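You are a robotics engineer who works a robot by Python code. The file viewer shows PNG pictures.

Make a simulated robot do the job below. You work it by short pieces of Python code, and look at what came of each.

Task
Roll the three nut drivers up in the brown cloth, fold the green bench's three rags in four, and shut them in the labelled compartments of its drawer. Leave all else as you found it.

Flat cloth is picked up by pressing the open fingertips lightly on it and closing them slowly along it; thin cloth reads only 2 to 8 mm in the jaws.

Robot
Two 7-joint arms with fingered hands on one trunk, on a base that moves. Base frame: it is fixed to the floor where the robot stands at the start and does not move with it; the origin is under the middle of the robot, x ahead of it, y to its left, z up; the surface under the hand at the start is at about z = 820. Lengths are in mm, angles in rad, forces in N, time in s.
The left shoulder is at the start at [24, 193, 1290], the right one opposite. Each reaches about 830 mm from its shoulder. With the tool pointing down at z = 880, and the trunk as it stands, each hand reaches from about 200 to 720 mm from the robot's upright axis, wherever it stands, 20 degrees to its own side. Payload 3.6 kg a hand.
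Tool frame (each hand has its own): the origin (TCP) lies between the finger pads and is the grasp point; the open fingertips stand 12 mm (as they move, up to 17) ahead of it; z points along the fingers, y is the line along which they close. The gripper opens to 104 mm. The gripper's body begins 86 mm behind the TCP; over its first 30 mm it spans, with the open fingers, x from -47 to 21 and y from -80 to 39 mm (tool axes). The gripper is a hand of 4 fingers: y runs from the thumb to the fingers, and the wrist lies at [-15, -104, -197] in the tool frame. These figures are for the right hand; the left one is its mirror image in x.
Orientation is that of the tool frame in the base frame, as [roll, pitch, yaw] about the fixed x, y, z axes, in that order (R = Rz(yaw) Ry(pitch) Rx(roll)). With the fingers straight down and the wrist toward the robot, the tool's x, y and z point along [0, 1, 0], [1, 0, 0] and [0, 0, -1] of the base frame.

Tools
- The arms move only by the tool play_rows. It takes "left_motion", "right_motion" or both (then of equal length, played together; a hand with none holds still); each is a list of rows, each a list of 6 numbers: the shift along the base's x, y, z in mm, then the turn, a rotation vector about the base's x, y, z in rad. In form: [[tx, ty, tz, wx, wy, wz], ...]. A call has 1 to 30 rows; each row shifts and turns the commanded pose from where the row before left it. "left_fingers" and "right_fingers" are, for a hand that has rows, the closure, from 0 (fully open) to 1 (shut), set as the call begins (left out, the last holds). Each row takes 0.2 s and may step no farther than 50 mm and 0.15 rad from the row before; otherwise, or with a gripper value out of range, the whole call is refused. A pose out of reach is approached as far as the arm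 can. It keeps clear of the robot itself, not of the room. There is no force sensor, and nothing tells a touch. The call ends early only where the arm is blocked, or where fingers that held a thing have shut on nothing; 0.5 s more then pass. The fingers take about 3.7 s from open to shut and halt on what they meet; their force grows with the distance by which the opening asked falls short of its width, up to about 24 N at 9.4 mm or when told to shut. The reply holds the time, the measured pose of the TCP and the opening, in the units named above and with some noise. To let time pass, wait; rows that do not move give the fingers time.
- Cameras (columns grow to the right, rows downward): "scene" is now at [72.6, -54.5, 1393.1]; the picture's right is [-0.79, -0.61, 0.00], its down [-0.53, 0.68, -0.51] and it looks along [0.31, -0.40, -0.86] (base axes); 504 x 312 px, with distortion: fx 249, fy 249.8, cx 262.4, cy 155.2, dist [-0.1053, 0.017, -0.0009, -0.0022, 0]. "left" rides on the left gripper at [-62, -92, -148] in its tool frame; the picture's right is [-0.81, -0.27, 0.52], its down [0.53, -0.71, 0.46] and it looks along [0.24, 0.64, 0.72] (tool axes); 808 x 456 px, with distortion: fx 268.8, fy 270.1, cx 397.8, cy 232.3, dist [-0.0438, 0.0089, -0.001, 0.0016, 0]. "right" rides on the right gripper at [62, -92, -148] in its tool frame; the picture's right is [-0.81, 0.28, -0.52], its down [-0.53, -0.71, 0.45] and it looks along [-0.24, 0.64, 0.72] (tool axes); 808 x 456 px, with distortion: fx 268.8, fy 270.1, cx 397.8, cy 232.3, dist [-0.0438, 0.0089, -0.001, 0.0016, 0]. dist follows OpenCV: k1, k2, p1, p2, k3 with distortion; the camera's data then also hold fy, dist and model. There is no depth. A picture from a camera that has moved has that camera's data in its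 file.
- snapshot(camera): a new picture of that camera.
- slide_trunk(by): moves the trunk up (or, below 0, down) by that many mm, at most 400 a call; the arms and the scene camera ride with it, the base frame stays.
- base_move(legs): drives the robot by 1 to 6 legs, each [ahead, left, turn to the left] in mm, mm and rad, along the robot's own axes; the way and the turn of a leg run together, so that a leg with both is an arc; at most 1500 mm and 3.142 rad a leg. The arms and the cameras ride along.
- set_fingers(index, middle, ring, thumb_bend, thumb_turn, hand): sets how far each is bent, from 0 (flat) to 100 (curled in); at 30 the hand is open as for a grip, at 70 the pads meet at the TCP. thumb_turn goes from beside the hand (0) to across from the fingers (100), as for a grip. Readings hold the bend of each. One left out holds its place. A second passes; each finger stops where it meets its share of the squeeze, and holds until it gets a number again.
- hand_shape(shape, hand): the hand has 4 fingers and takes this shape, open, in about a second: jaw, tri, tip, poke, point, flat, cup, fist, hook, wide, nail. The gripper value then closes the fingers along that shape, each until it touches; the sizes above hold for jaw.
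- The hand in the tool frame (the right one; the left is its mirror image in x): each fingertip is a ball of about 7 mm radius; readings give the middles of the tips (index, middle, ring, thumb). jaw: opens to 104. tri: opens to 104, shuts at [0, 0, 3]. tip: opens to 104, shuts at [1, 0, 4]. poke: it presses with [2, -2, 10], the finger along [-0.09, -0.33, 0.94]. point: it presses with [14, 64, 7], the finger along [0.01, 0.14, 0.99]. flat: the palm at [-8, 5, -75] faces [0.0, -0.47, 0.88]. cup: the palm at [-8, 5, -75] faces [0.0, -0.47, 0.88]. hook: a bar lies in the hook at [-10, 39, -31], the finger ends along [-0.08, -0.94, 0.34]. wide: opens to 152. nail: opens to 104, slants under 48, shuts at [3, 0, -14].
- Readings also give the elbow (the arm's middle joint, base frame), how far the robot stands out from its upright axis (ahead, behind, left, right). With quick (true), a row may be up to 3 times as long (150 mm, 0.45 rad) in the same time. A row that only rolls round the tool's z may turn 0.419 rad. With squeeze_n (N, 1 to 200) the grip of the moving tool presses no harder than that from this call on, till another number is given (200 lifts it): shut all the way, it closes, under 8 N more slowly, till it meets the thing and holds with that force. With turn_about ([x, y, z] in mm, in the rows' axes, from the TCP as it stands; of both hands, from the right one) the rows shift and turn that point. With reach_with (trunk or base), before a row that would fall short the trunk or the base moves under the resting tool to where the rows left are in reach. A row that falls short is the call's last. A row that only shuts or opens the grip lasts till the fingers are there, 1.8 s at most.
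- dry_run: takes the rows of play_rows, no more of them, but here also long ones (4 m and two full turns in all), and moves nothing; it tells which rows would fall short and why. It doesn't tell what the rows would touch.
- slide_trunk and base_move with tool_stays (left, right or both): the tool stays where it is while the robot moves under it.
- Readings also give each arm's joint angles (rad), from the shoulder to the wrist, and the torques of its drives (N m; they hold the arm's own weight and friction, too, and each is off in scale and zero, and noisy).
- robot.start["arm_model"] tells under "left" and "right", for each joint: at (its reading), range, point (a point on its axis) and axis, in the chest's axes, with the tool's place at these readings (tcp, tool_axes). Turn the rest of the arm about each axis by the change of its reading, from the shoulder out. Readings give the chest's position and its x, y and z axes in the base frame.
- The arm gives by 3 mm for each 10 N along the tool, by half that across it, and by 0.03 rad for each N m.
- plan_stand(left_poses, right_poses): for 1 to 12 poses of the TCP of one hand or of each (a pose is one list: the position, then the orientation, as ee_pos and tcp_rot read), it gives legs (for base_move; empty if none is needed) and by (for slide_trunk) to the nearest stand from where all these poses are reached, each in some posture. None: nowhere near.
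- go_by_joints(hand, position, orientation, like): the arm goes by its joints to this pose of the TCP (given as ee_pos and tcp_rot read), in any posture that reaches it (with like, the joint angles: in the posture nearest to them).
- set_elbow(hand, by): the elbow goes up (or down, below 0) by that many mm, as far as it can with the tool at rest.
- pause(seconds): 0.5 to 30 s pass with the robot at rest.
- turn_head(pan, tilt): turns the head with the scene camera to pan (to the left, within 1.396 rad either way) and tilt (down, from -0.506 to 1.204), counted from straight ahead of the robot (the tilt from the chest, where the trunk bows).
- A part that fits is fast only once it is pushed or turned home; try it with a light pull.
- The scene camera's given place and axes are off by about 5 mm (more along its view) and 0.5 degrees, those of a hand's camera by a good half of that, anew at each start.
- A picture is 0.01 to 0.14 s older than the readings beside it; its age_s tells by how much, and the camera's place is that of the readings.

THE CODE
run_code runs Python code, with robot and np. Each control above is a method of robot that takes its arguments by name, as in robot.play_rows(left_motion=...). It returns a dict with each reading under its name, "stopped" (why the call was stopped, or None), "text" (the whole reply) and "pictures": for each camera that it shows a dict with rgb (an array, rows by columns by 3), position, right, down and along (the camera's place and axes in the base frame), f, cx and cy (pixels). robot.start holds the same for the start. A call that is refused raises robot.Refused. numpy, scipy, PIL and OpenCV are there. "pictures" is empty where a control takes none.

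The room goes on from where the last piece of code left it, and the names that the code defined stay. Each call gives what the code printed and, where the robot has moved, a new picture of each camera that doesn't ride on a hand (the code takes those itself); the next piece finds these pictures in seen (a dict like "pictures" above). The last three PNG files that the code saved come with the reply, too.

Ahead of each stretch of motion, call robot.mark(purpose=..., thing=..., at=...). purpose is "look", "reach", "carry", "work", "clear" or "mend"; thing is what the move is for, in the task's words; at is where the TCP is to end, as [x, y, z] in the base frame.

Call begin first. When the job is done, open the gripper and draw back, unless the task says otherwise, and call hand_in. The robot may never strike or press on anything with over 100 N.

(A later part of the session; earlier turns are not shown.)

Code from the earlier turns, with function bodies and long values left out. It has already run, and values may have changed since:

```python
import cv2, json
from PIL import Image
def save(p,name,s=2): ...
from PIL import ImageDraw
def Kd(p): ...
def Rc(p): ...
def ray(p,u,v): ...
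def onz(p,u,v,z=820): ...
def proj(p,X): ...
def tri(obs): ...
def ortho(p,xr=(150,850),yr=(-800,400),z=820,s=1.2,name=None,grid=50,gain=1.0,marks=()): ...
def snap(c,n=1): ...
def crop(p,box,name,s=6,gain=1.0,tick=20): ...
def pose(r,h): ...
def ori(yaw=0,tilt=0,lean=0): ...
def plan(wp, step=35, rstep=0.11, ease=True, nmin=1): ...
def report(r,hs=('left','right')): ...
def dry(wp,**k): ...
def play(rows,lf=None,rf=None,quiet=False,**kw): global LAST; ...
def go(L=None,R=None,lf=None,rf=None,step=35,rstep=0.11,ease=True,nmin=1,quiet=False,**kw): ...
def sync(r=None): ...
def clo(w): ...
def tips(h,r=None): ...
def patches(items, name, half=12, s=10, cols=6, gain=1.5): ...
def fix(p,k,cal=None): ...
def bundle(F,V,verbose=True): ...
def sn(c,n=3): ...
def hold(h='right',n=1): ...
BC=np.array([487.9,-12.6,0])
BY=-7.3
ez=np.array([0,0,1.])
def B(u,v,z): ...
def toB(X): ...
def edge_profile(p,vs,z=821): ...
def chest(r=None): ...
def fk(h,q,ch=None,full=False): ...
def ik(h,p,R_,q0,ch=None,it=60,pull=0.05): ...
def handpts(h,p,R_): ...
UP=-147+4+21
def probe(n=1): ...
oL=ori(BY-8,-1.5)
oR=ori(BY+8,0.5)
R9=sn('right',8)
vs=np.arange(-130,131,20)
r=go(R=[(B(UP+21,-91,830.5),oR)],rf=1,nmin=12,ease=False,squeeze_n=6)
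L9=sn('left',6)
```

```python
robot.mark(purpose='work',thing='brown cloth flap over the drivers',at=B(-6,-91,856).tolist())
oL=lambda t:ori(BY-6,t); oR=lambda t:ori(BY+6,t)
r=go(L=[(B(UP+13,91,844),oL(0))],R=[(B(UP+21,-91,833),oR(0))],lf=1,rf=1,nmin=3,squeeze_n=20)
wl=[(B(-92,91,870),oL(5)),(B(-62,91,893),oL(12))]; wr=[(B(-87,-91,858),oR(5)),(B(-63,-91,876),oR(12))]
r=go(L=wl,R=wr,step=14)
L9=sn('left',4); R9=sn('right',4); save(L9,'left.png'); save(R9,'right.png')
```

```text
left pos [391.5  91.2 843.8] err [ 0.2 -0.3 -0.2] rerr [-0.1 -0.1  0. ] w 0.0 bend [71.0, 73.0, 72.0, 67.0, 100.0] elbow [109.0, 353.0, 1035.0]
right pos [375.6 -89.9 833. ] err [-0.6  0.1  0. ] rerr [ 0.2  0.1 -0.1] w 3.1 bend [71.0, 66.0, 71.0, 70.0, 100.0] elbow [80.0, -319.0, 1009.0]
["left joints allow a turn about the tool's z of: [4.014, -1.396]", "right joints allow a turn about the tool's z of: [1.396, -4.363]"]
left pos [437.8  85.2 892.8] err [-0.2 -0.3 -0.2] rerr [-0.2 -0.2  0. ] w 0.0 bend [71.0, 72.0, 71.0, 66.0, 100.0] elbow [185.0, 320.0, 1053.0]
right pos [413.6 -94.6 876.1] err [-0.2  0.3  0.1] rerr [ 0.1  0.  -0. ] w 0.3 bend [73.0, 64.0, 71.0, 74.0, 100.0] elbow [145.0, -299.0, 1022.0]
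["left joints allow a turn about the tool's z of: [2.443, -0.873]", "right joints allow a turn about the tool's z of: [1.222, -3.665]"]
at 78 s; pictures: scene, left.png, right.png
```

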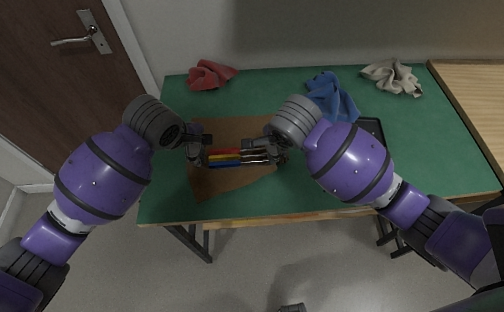

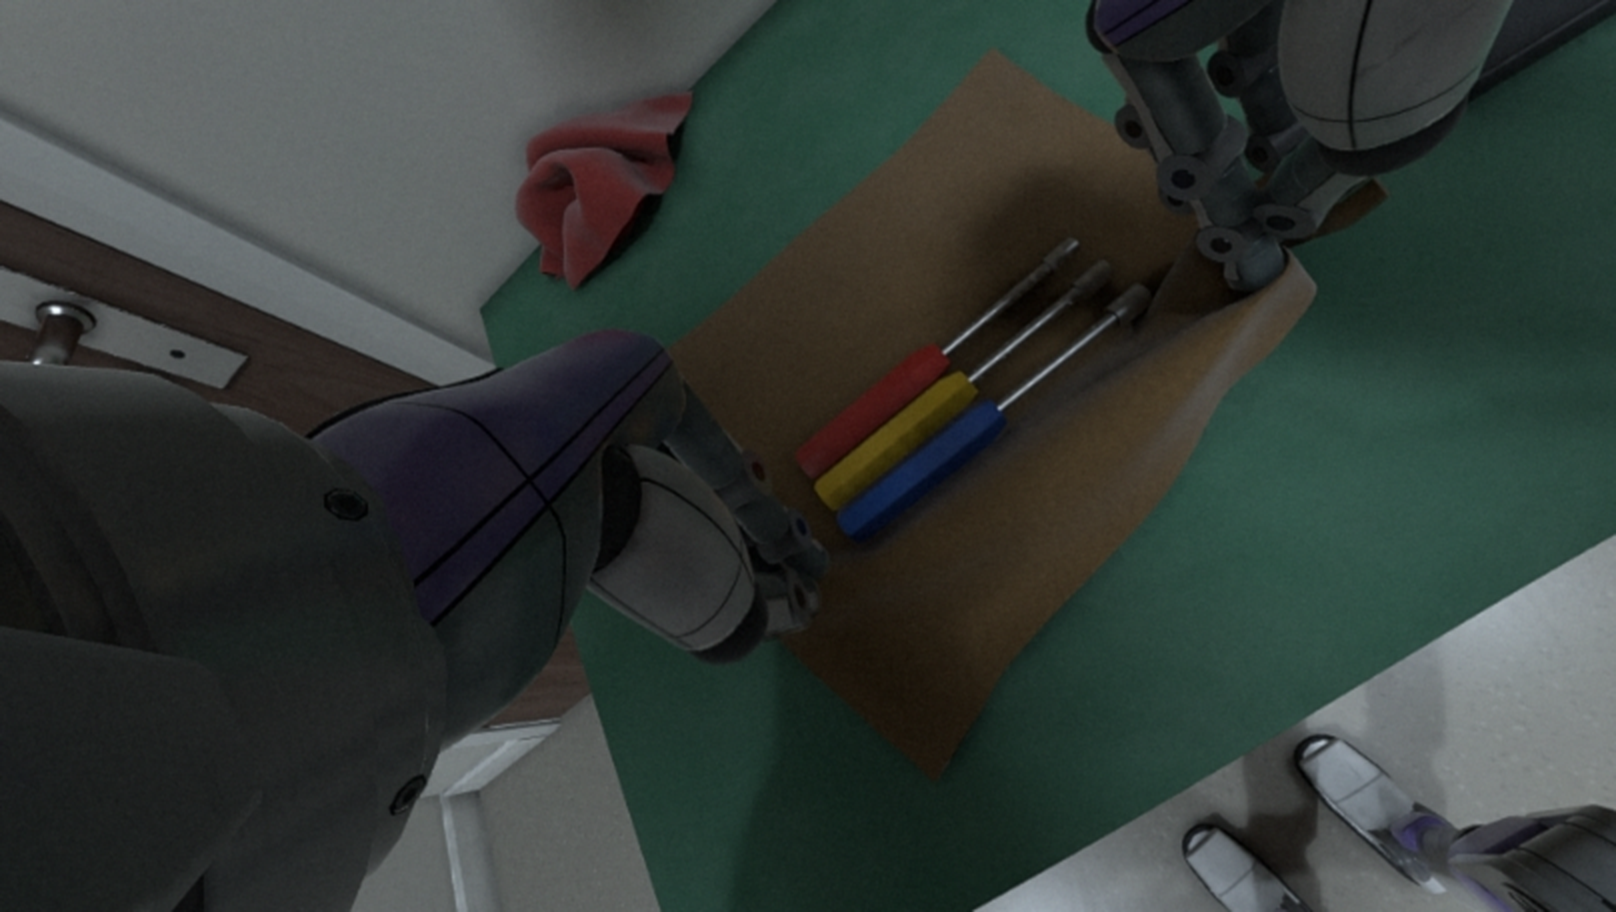

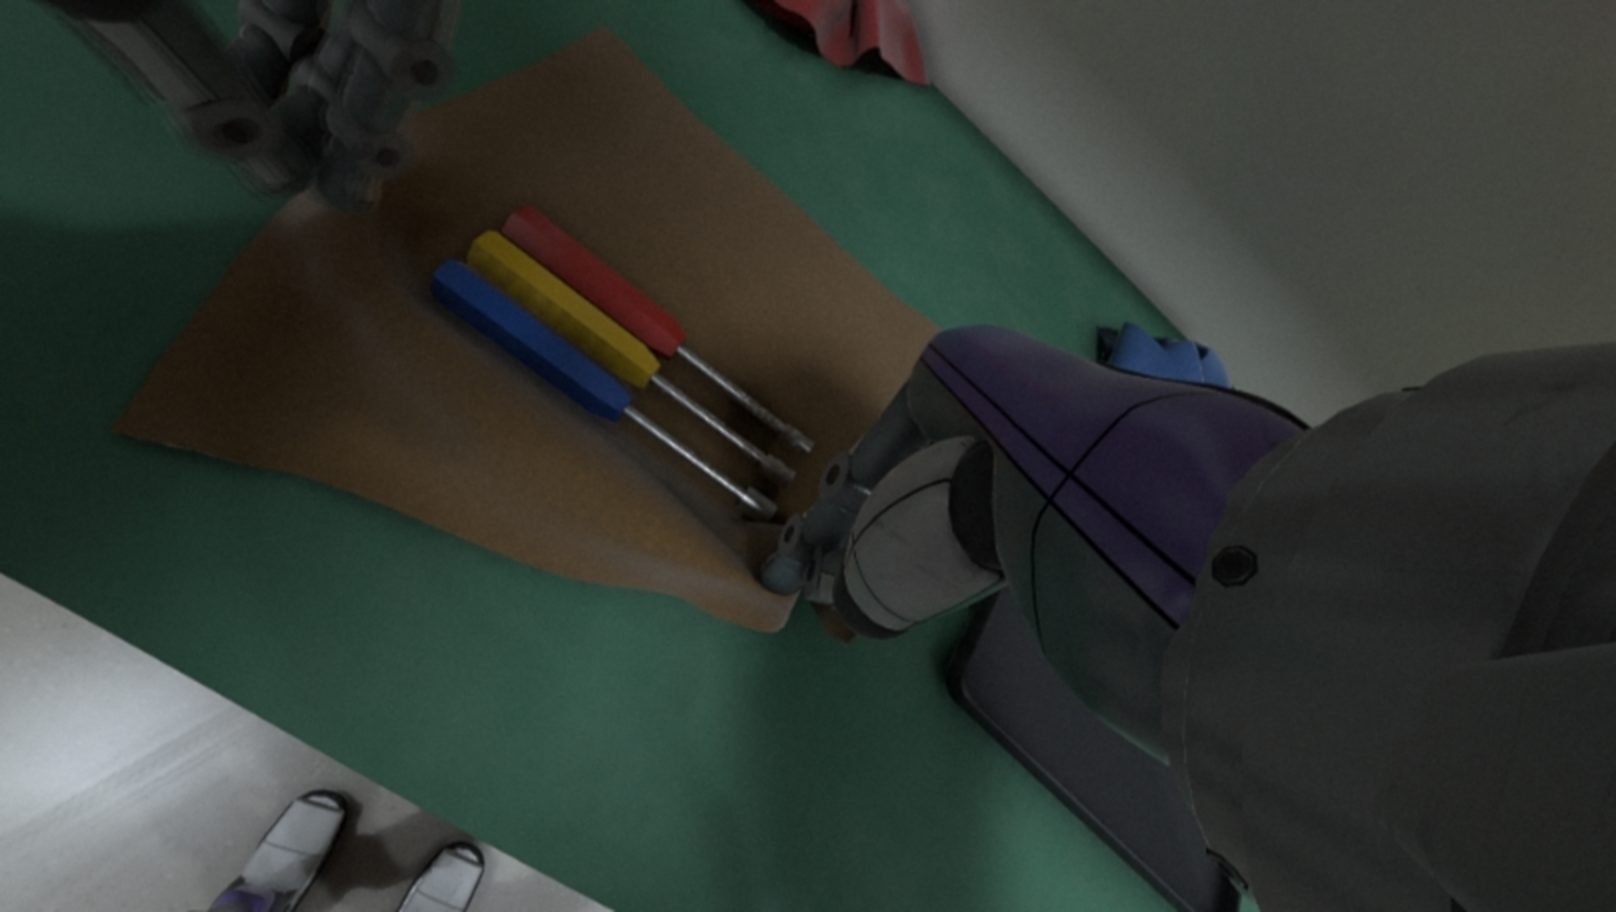

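```python
L9=sn('left',4); R9=sn('right',4); S9=sn('scene',6)
def orthoB(p,ur,vr,z,s=3,name=None,gain=1.5,marks=(),grid=20,org=None,yaw=None):
    org=BC if org is None else org; a=np.radians(BY if yaw is None else yaw); eu=np.array([np.cos(a),np.sin(a),0]); ev=np.array([-eu[1],eu[0],0])
    us=np.arange(ur[1],ur[0],-1/s); vs=np.arange(vr[1],vr[0],-1/s); Vv,U=np.meshgrid(vs,us)
    uv=np.nan_to_num(proj(p,org+U[...,None]*eu+Vv[...,None]*ev+z*ez),nan=-99).astype(np.float32)
    im=cv2.remap(p['rgb'],uv[...,0],uv[...,1],cv2.INTER_CUBIC); im=(255*(im/255.)**(1/gain)).astype(np.uint8)
    I=Image.fromarray(im); D=ImageDraw.Draw(I,'RGBA')
    for x in range(int(np.ceil(ur[0]/grid))*grid,int(ur[1]),grid):
        D.line([(0,(ur[1]-x)*s),(I.width,(ur[1]-x)*s)],fill=(255,255,255,30)); D.text((2,(ur[1]-x)*s-11),str(x),fill=(255,255,0,255))
    for y in range(int(np.ceil(vr[0]/grid))*grid,int(vr[1]),grid):
        D.line([((vr[1]-y)*s,0),((vr[1]-y)*s,I.height)],fill=(255,255,255,30)); D.text(((vr[1]-y)*s+2,2),str(y),fill=(255,255,0,255))
    for m in marks:
        m=np.asarray(m)-org; a,b=(vr[1]-m@ev)*s,(ur[1]-m@eu)*s; D.ellipse([a-3,b-3,a+3,b+3],outline=(255,0,255,255))
    if name: I.save(name)
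    return I
def vstack(ims,name,horiz=False):
    if horiz:
        I=Image.new('RGB',(sum(i.width for i in ims),max(i.height for i in ims))); x=0
        for i in ims: I.paste(i,(x,0)); x+=i.width
    else:
        I=Image.new('RGB',(max(i.width for i in ims),sum(i.height for i in ims))); y=0
        for i in ims: I.paste(i,(0,y)); y+=i.height
    I.save(name)
vstack([orthoB(p,(-160,10),(-170,170),822,2.6) for p in (L9,R9,S9)],'c1.png')
```

```text
at 84 s; pictures: c1.png
```

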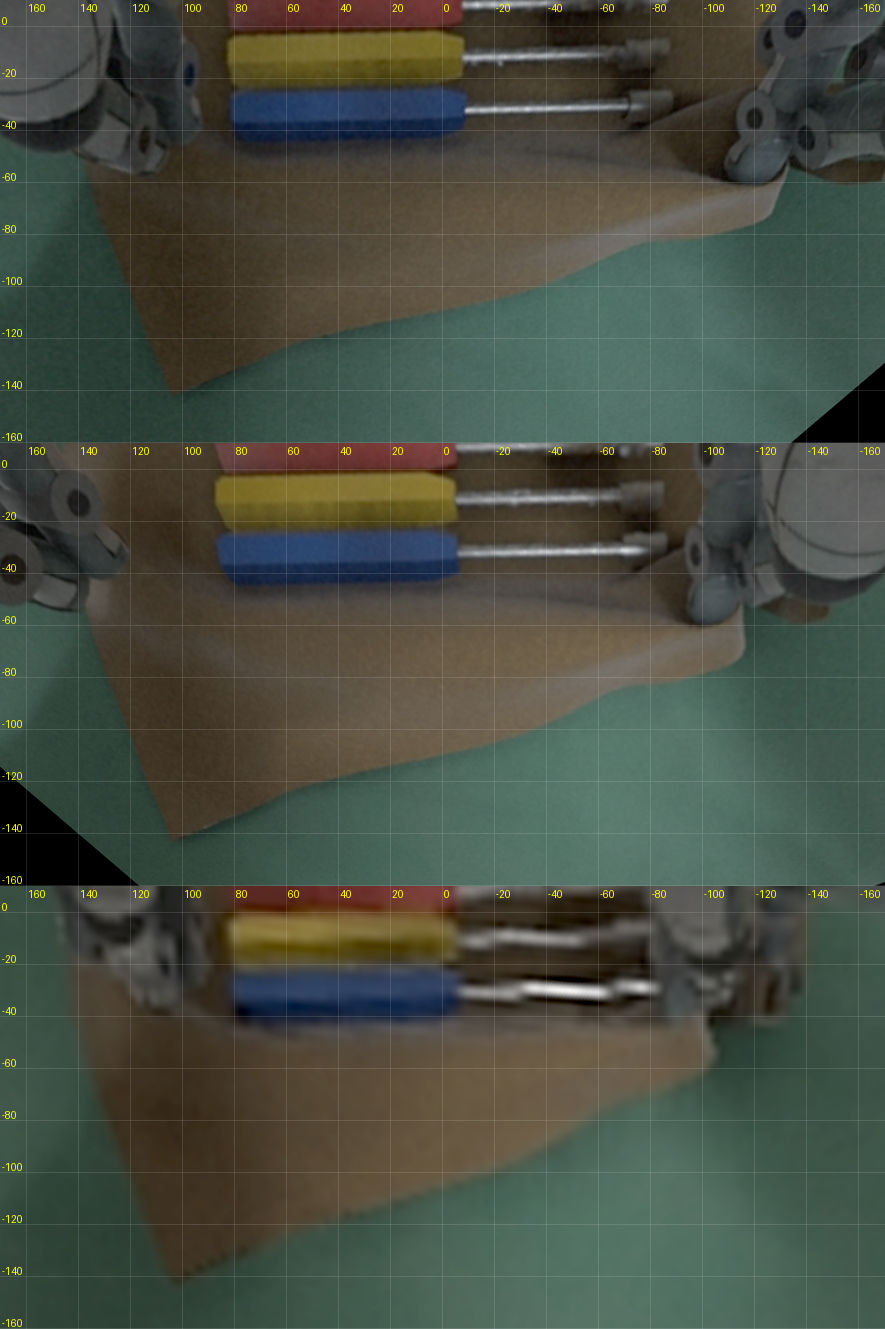

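```python
oL0=ori(BY-2,0.5)
robot.mark(purpose='mend',thing='near edge of the brown cloth',at=B(-100,78,830.5).tolist())
r=go(L=[(B(-90,80,862),ori(BY-3,4)),(B(-100,78,840),oL0),(B(-100,78,830.5),oL0)],lf=clo(38),step=[12,9,4],quiet=True); probe(); print(toB(tips('left')).round(1))
r=go(L=[(B(-90,78,830.8),oL0)],lf=1,nmin=11,ease=False,squeeze_n=20); probe(); print(r['left_fingertips'])
R9=sn('right',6); crop(R9,(50,60,290,260),'c2.png',5,2.0)
```

```text
left z cmd 830.5 meas 833.1 tips z [829.2 829.8 832.8 830.6] tq [5.99, 0.66, 3.03, 3.57, 0.33, 0.04, -0.22]
right z cmd 876.0 meas 875.9 tips z [876.1 869.1 875.3 876. ] tq [8.24, 1.86, 2.95, 4.97, -0.37, 0.48, -0.14]
[[ -74.6   70.7  829.2]
 [ -73.2   87.3  829.8]
 [ -72.6  104.1  832.8]
 [-127.6   79.5  830.6]]
left pos [407.7  75.5 831.8] err [-0.8 -0.7  1. ] rerr [-0.4  0.1  0.1] w 2.2 bend [67.0, 73.0, 71.0, 78.0, 100.0] elbow [123.0, 329.0, 1025.0]
["left joints allow a turn about the tool's z of: [3.84, -0.873]"]
left z cmd 830.8 meas 831.8 tips z [828.7 830.6 831.8 833.2] tq [8.66, 0.48, 4.6, 4.2, -0.19, 0.58, -0.19]
right z cmd 876.0 meas 876.0 tips z [876.2 869.2 875.4 876.1] tq [8.9, 1.97, 2.99, 5.35, -0.37, 0.41, -0.12]
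[[-7.1, 12.9, 3.0], [9.6, -3.3, 1.2], [27.1, 5.0, -0.2], [-0.4, 7.8, -1.5]]
at 91 s; pictures: scene, c2.png
```

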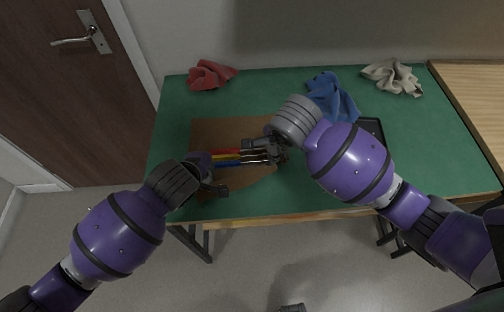

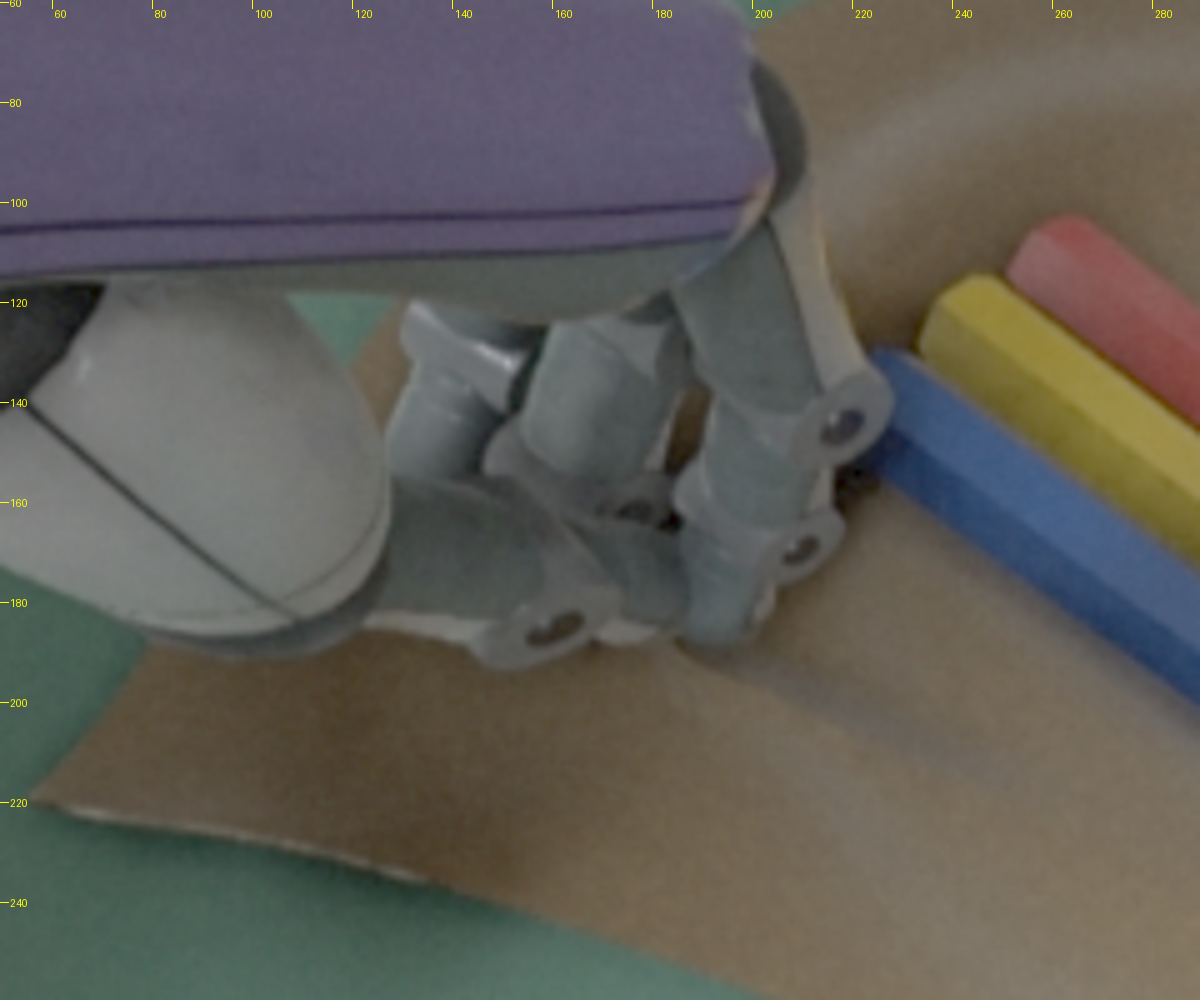

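```python
robot.mark(purpose='mend',thing='near edge of the brown cloth',at=B(-105,90,862).tolist())
r=go(L=[(B(-92,78,838),oL0)],lf=clo(20),nmin=4,quiet=True)
r=go(L=[(B(-100,84,855),oL0),(B(-108,92,862),oL0)],lf=clo(48),nmin=6)
L9=sn('left',4); R9=sn('right',4); S9=sn('scene',6)
vstack([orthoB(p,(-180,170),(-180,180),822,2.2) for p in (L9,S9)],'c1.png',True); save(R9,'right.png')
T=[]
for i in range(3):
    T.append(robot.snapshot(camera='left').get('left_fingertips'))
print(T,r['left_fingertips'])
```

```text
left pos [391.8  91.7 861.6] err [-0.7 -0.7 -0.4] rerr [-0.2  0.   0.1] w 46.8 bend [51.0, 52.0, 52.0, 52.0, 100.0] elbow [114.0, 350.0, 1034.0]
["left joints allow a turn about the tool's z of: [4.014, -1.047]"]
[None, None, None] [[-5.9, 31.0, 3.6], [11.1, 31.1, 4.4], [27.7, 30.9, -0.4], [0.4, -32.2, 2.9]]
at 94 s; pictures: scene, c1.png, right.png
```

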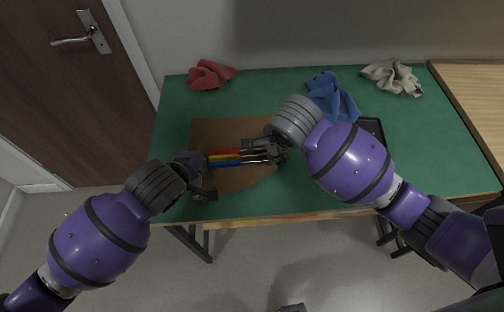

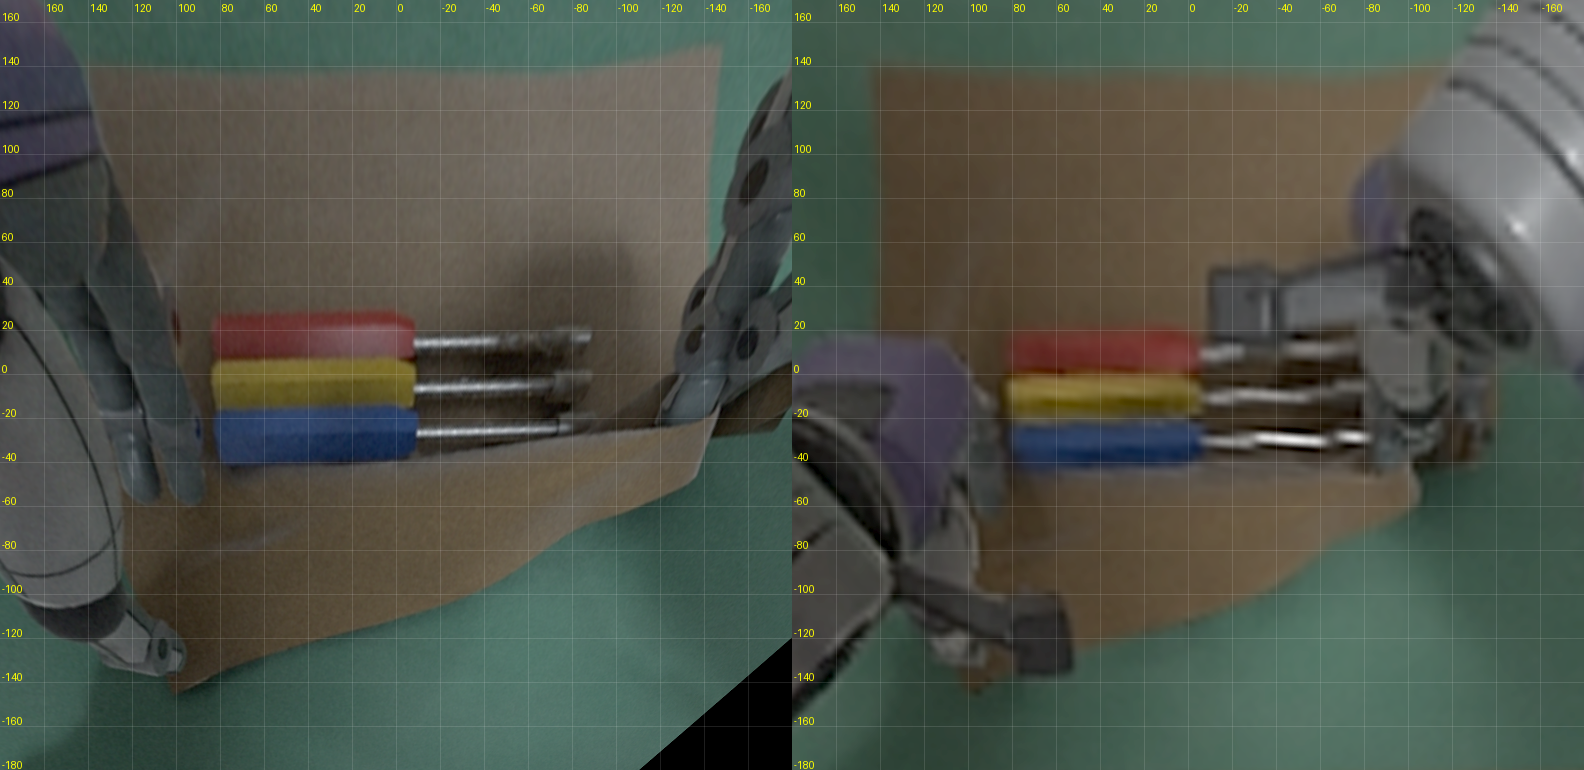

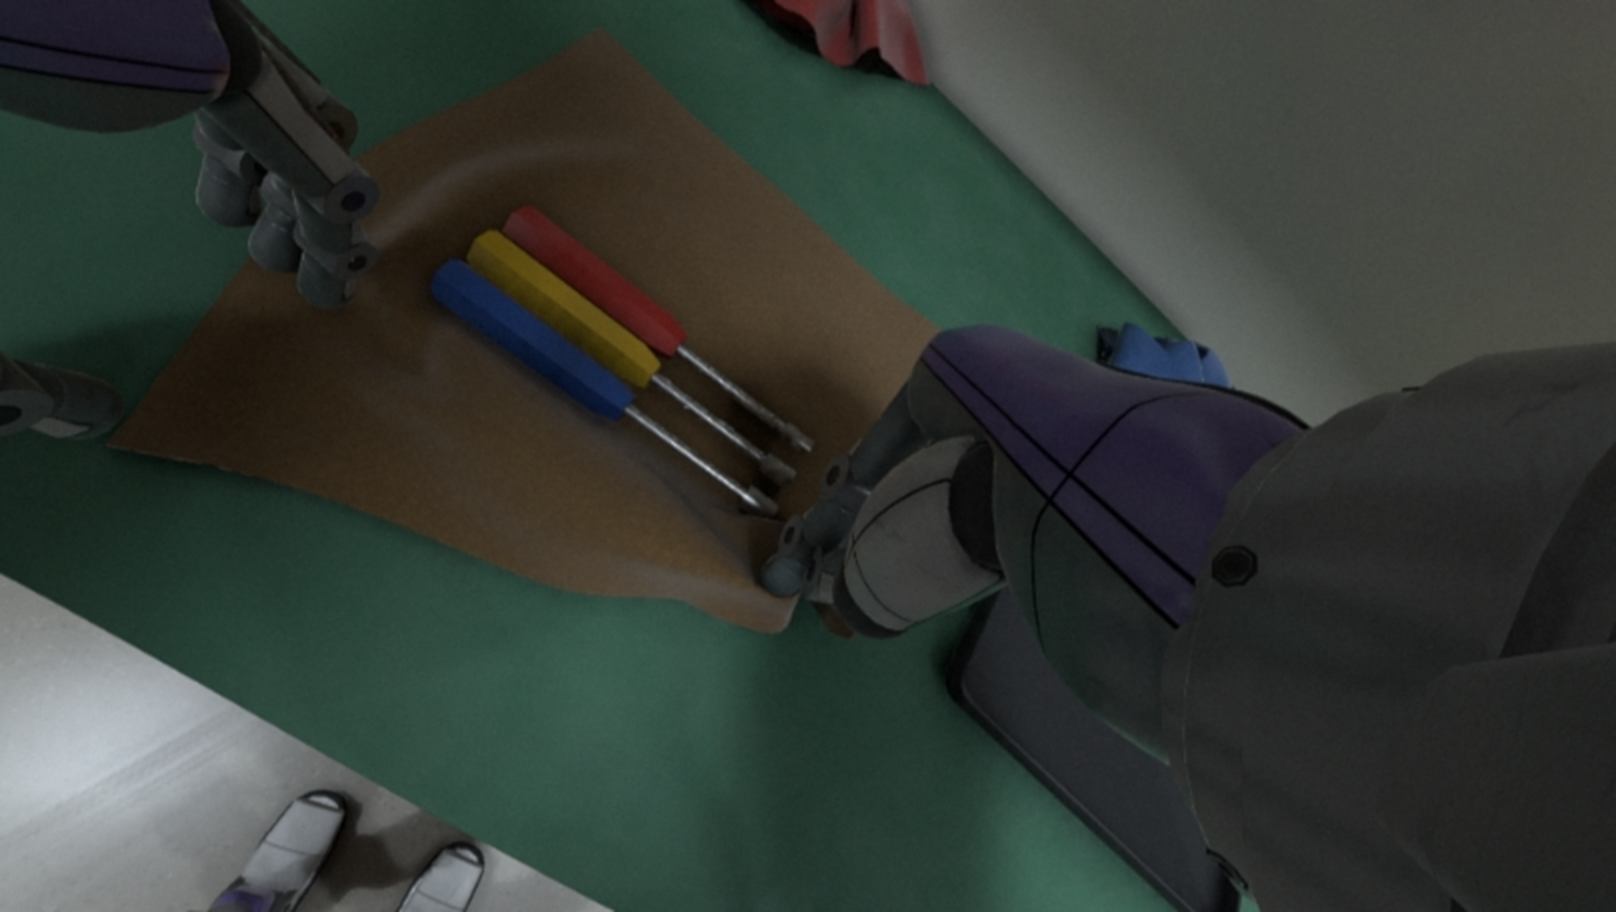

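```python
oL0=ori(BY-2,-0.6)
robot.mark(purpose='mend',thing='near edge of the brown cloth',at=B(-100,78,828.5).tolist())
r=go(L=[(B(-100,79,842),oL0),(B(-100,78,828.5),oL0)],lf=clo(42),step=[9,4],quiet=True); probe(); print(toB(tips('left')).round(1))
tz=tips('left')[:,2]; print('thumb minus fingers',tz[3]-tz[:2].mean())
if -0.2<tz[3]-tz[:2].mean()<1.2:
    r=go(L=[(B(-95,78,828.7),ori(BY-2,-1.0)),(B(-90,78,829),ori(BY-2,-3))],lf=1,nmin=9,ease=False,squeeze_n=14); probe(); print(r['left_fingertips'])
R9=sn('right',6); crop(R9,(50,60,290,260),'c2.png',5,2.0)
```

```text
left z cmd 828.5 meas 832.7 tips z [829.  829.2 832.6 830.4] tq [4.2, 0.45, 1.79, 2.63, 0.62, 0.03, -0.19]
right z cmd 876.0 meas 875.7 tips z [875.9 868.9 875.1 875.8] tq [8.47, 1.85, 3.0, 5.01, -0.35, 0.45, -0.12]
[[ -71.4   70.8  829. ]
 [ -70.9   87.4  829.2]
 [ -69.3  104.1  832.6]
 [-128.8   79.1  830.4]]
thumb minus fingers 1.337602018605935
at 96 s; pictures: scene, c2.png
```

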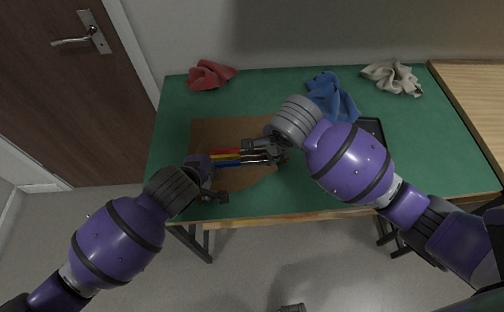

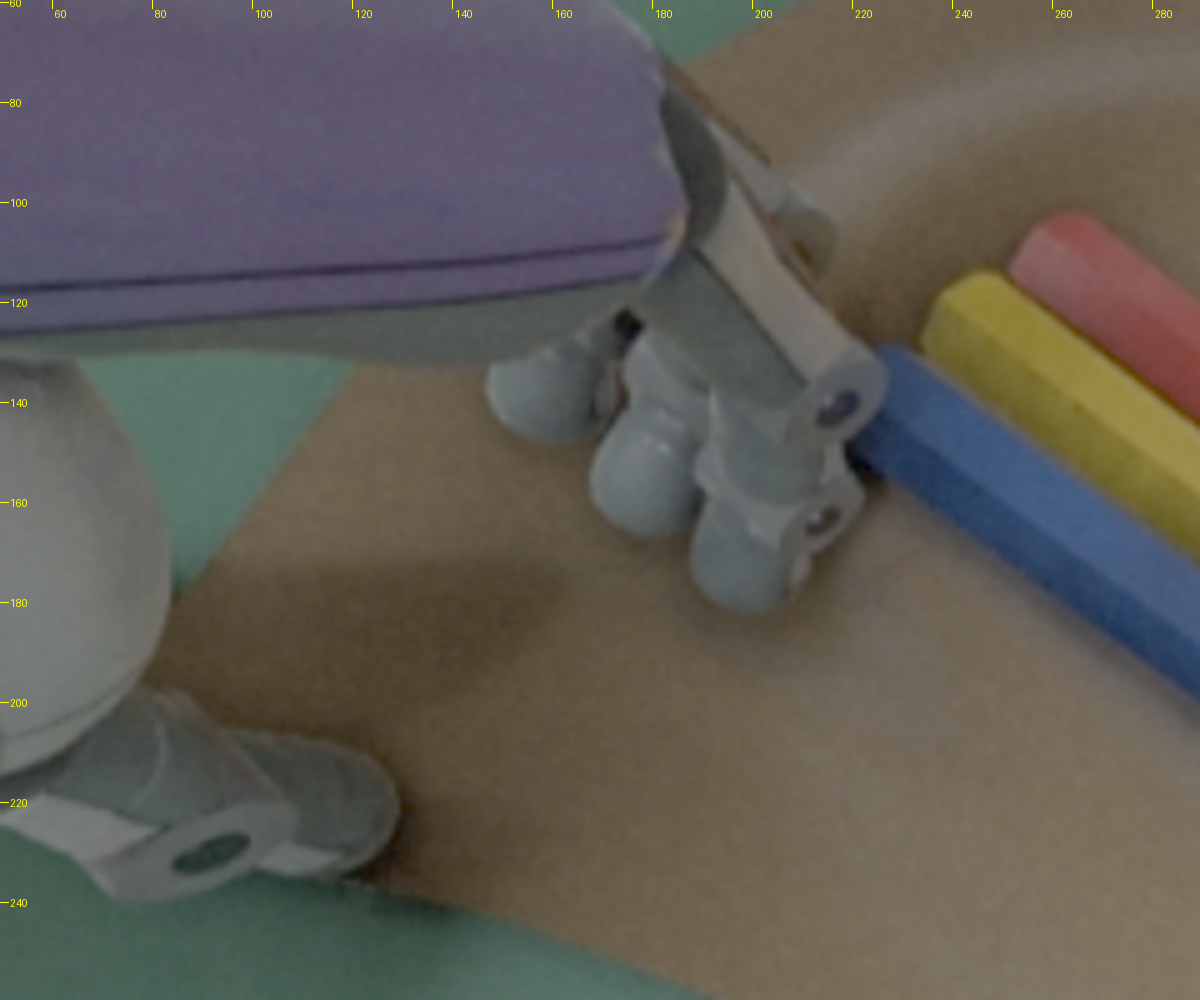

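```python
r=go(L=[(B(-100,78,828.5),ori(BY-2,-1.5))],quiet=True); probe()
tz=tips('left')[:,2]; print('thumb minus fingers',tz[3]-tz[:2].mean())
r=go(L=[(B(-95,78,828.7),ori(BY-2,-1.8)),(B(-90,78,829),ori(BY-2,-3.5))],lf=1,nmin=9,ease=False,squeeze_n=14); probe(); print(r['left_fingertips'])
R9=sn('right',6); crop(R9,(50,60,290,260),'c2.png',5,2.0)
```

```text
left z cmd 828.5 meas 833.4 tips z [830.2 830.4 833.9 830.6] tq [3.54, 1.09, 1.71, 1.96, 0.55, 0.0, -0.22]
right z cmd 876.0 meas 875.9 tips z [876.1 869.1 875.3 876. ] tq [8.76, 1.87, 3.04, 5.0, -0.37, 0.46, -0.12]
thumb minus fingers 0.3532816067619251
left pos [406.8  75.7 832.6] err [-1.7 -0.5  3.6] rerr [-0.1  0.7 -0. ] w 7.0 bend [73.0, 72.0, 72.0, 58.0, 100.0] elbow [114.0, 333.0, 1025.0]
["left joints allow a turn about the tool's z of: [4.014, -1.047]"]
left z cmd 829.0 meas 832.6 tips z [831.6 830.5 831.4 829.6] tq [6.65, 0.37, 3.76, 4.23, -0.16, 0.34, -0.17]
right z cmd 876.0 meas 876.1 tips z [876.3 869.3 875.5 876.2] tq [9.16, 2.13, 3.06, 5.39, -0.4, 0.33, -0.12]
[[-4.8, -4.1, 0.8], [11.1, -0.6, 2.0], [28.0, 0.1, 1.1], [0.1, -19.2, 2.1]]
at 100 s; pictures: scene, c2.png
```

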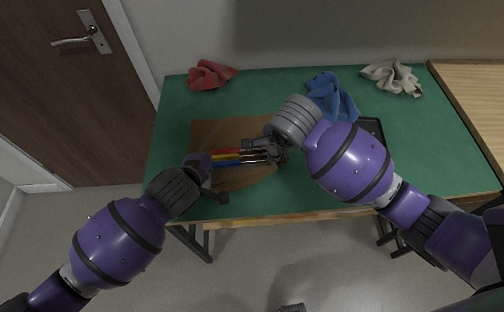

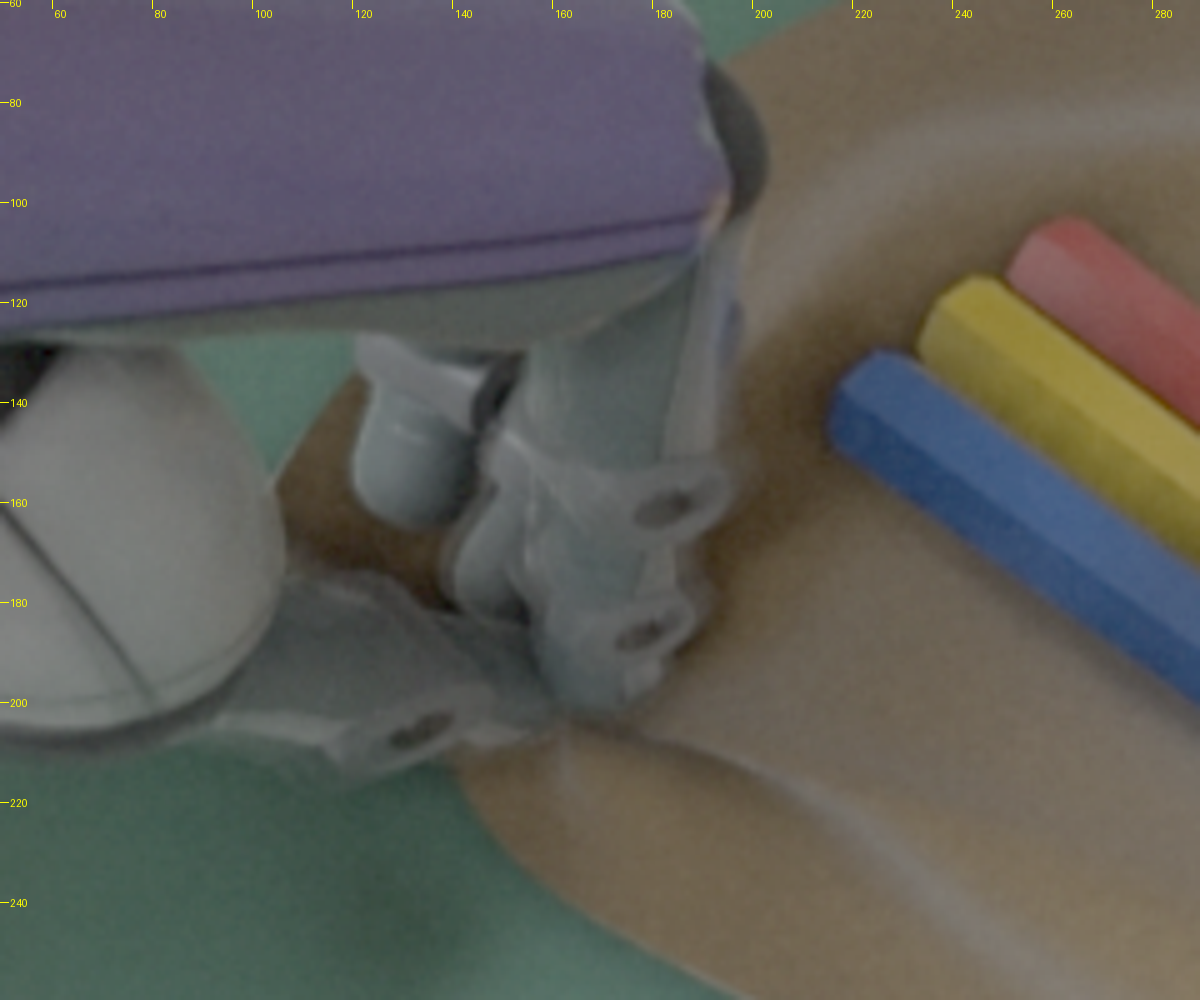

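```python
r=go(L=[(B(-91,78,832.5),ori(BY-2,-2))],lf=1,nmin=4,ease=False,squeeze_n=14); print(r['left_fingertips'])
r=go(L=[(B(-88,82,848),ori(BY-2,0))],step=6); print(r['left_fingertips'])
R9=sn('right',4); crop(R9,(30,60,290,280),'c2.png',5,2.0); L9=sn('left',4); save(L9,'left.png')
```

```text
left pos [407.6  75.7 832.8] err [ 0.1 -0.6  0.3] rerr [-0.1 -0.1 -0. ] w 0.0 bend [72.0, 72.0, 72.0, 64.0, 100.0] elbow [116.0, 332.0, 1025.0]
["left joints allow a turn about the tool's z of: [4.014, -1.047]"]
[[-5.9, -3.9, 2.0], [10.6, -1.6, 3.3], [28.0, 0.1, 1.1], [-0.4, -11.5, 0.6]]
left pos [411.1  79.8 847.8] err [ 0.1 -0.1 -0.2] rerr [ 0.1 -0.1  0. ] w 0.0 bend [72.0, 72.0, 72.0, 64.0, 100.0] elbow [126.0, 334.0, 1030.0]
["left joints allow a turn about the tool's z of: [3.84, -0.873]"]
[[-5.9, -3.9, 2.0], [9.0, -2.3, 3.5], [28.0, 0.1, 1.1], [-0.4, -11.5, 0.6]]
at 104 s; pictures: scene, c2.png, left.png
```

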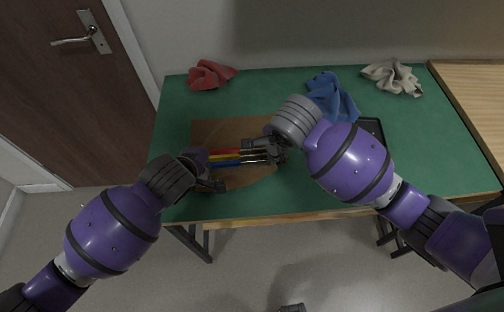

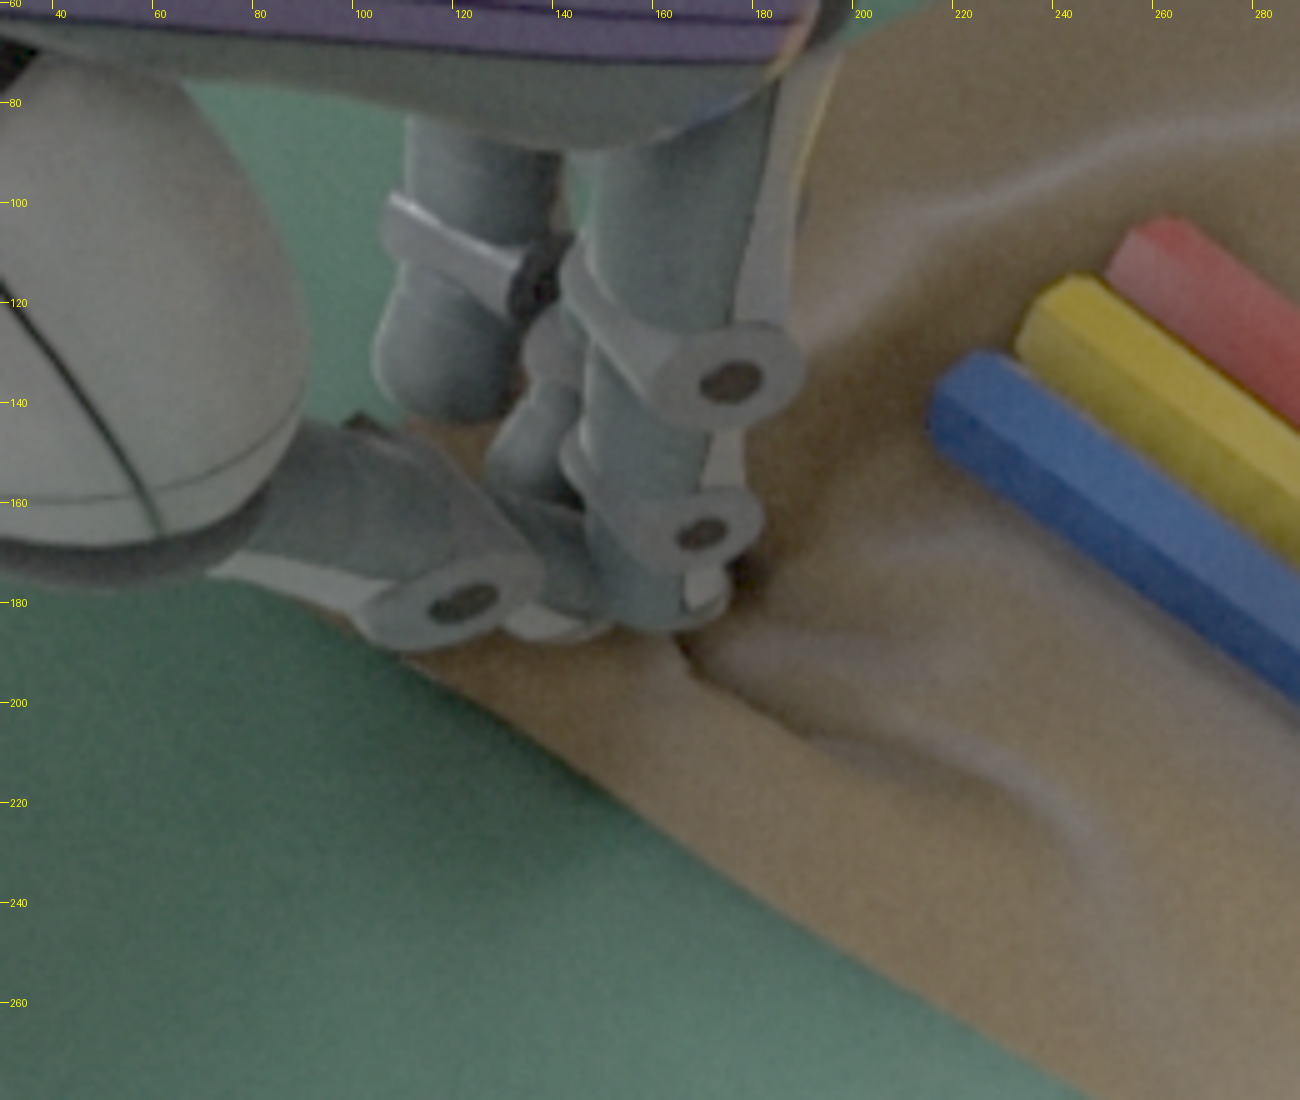

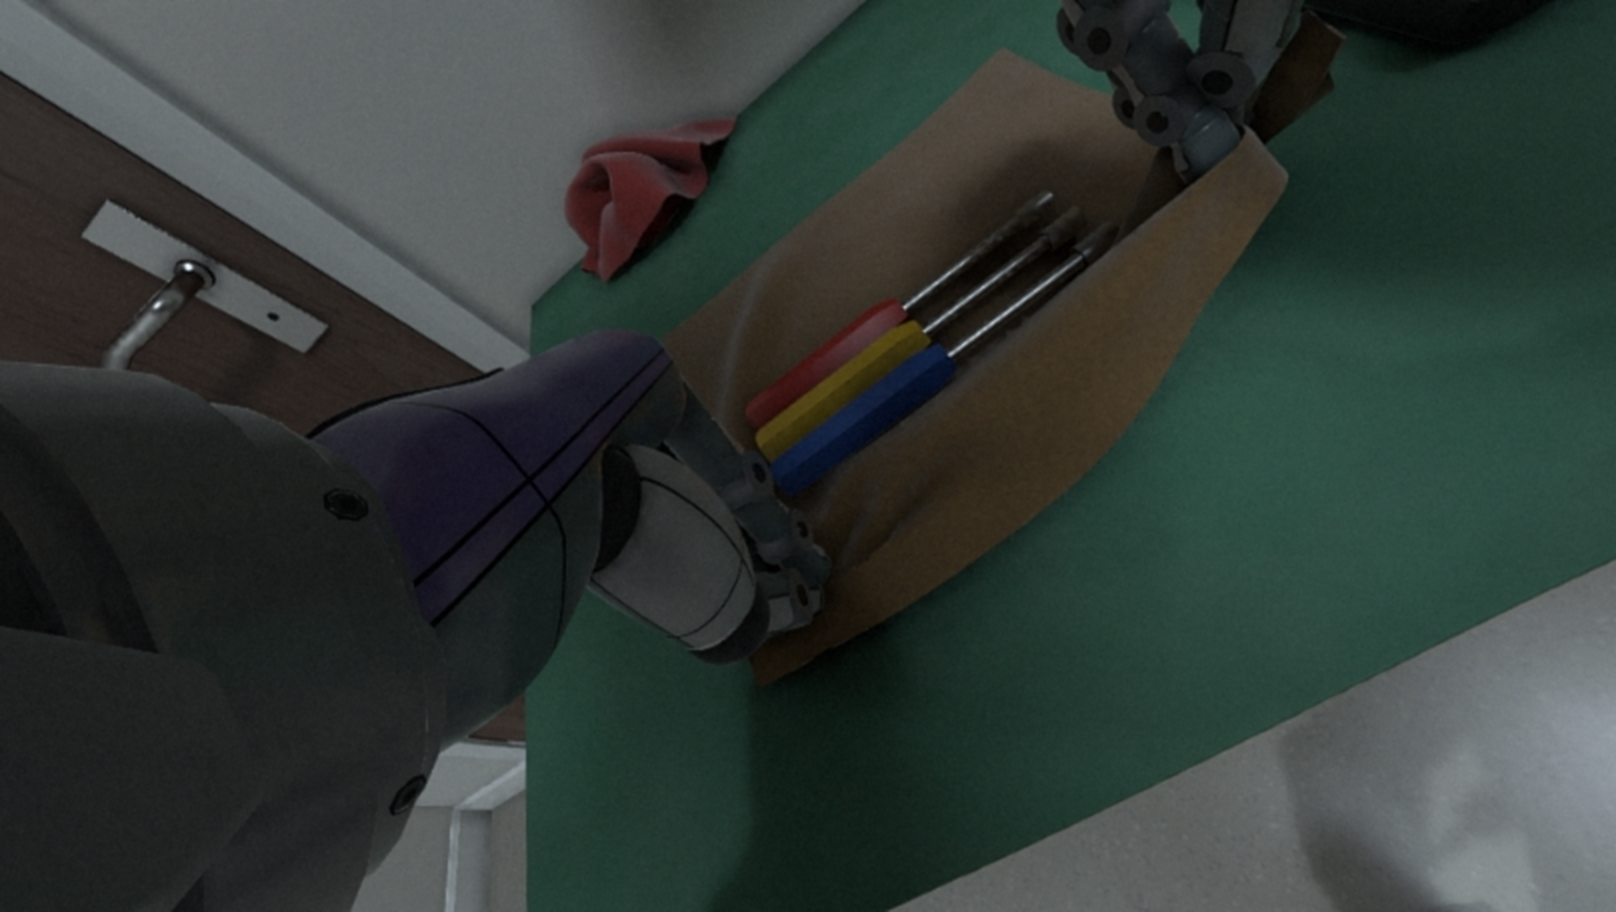

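```python
robot.mark(purpose='work',thing='brown cloth flap over the drivers',at=B(-4,-93,856).tolist())
wl=[(B(-68,97,868),oL(5)),(B(-40,106,872),oL(12)),(B(-18,108,866),oL(16)),(B(-2,108,855),oL(20))]
wr=[(B(-58,-91,876),oR(12)),(B(-40,-92,875),oR(14)),(B(-18,-93,867),oR(17)),(B(-4,-93,856),oR(20))]
r=go(L=wl,R=wr,step=9)
def look(n=3):
    global Lc,Rc_,Sc
    Lc=sn('left',n); Rc_=sn('right',n); Sc=sn('scene',n+2)
def settle(s=1.0):
    import time; time.sleep(s)
settle(); look(); save(Lc,'left.png'); save(Rc_,'right.png')
```

```text
left pos [500.   94.4 854.8] err [ 0.4 -0.4 -0.2] rerr [-0.1  0.2 -0.2] w 0.0 bend [70.0, 71.0, 71.0, 69.0, 100.0] elbow [234.0, 278.0, 1074.0]
right pos [ 472.3 -104.7  856.5] err [ 0.2 -0.4  0.5] rerr [ 0.   0.1 -0. ] w 0.3 bend [73.0, 64.0, 71.0, 74.0, 100.0] elbow [198.0, -271.0, 1041.0]
["left joints allow a turn about the tool's z of: [1.222, -1.396]", "right joints allow a turn about the tool's z of: [1.571, -1.571]"]
at 108 s; pictures: scene, left.png, right.png
```

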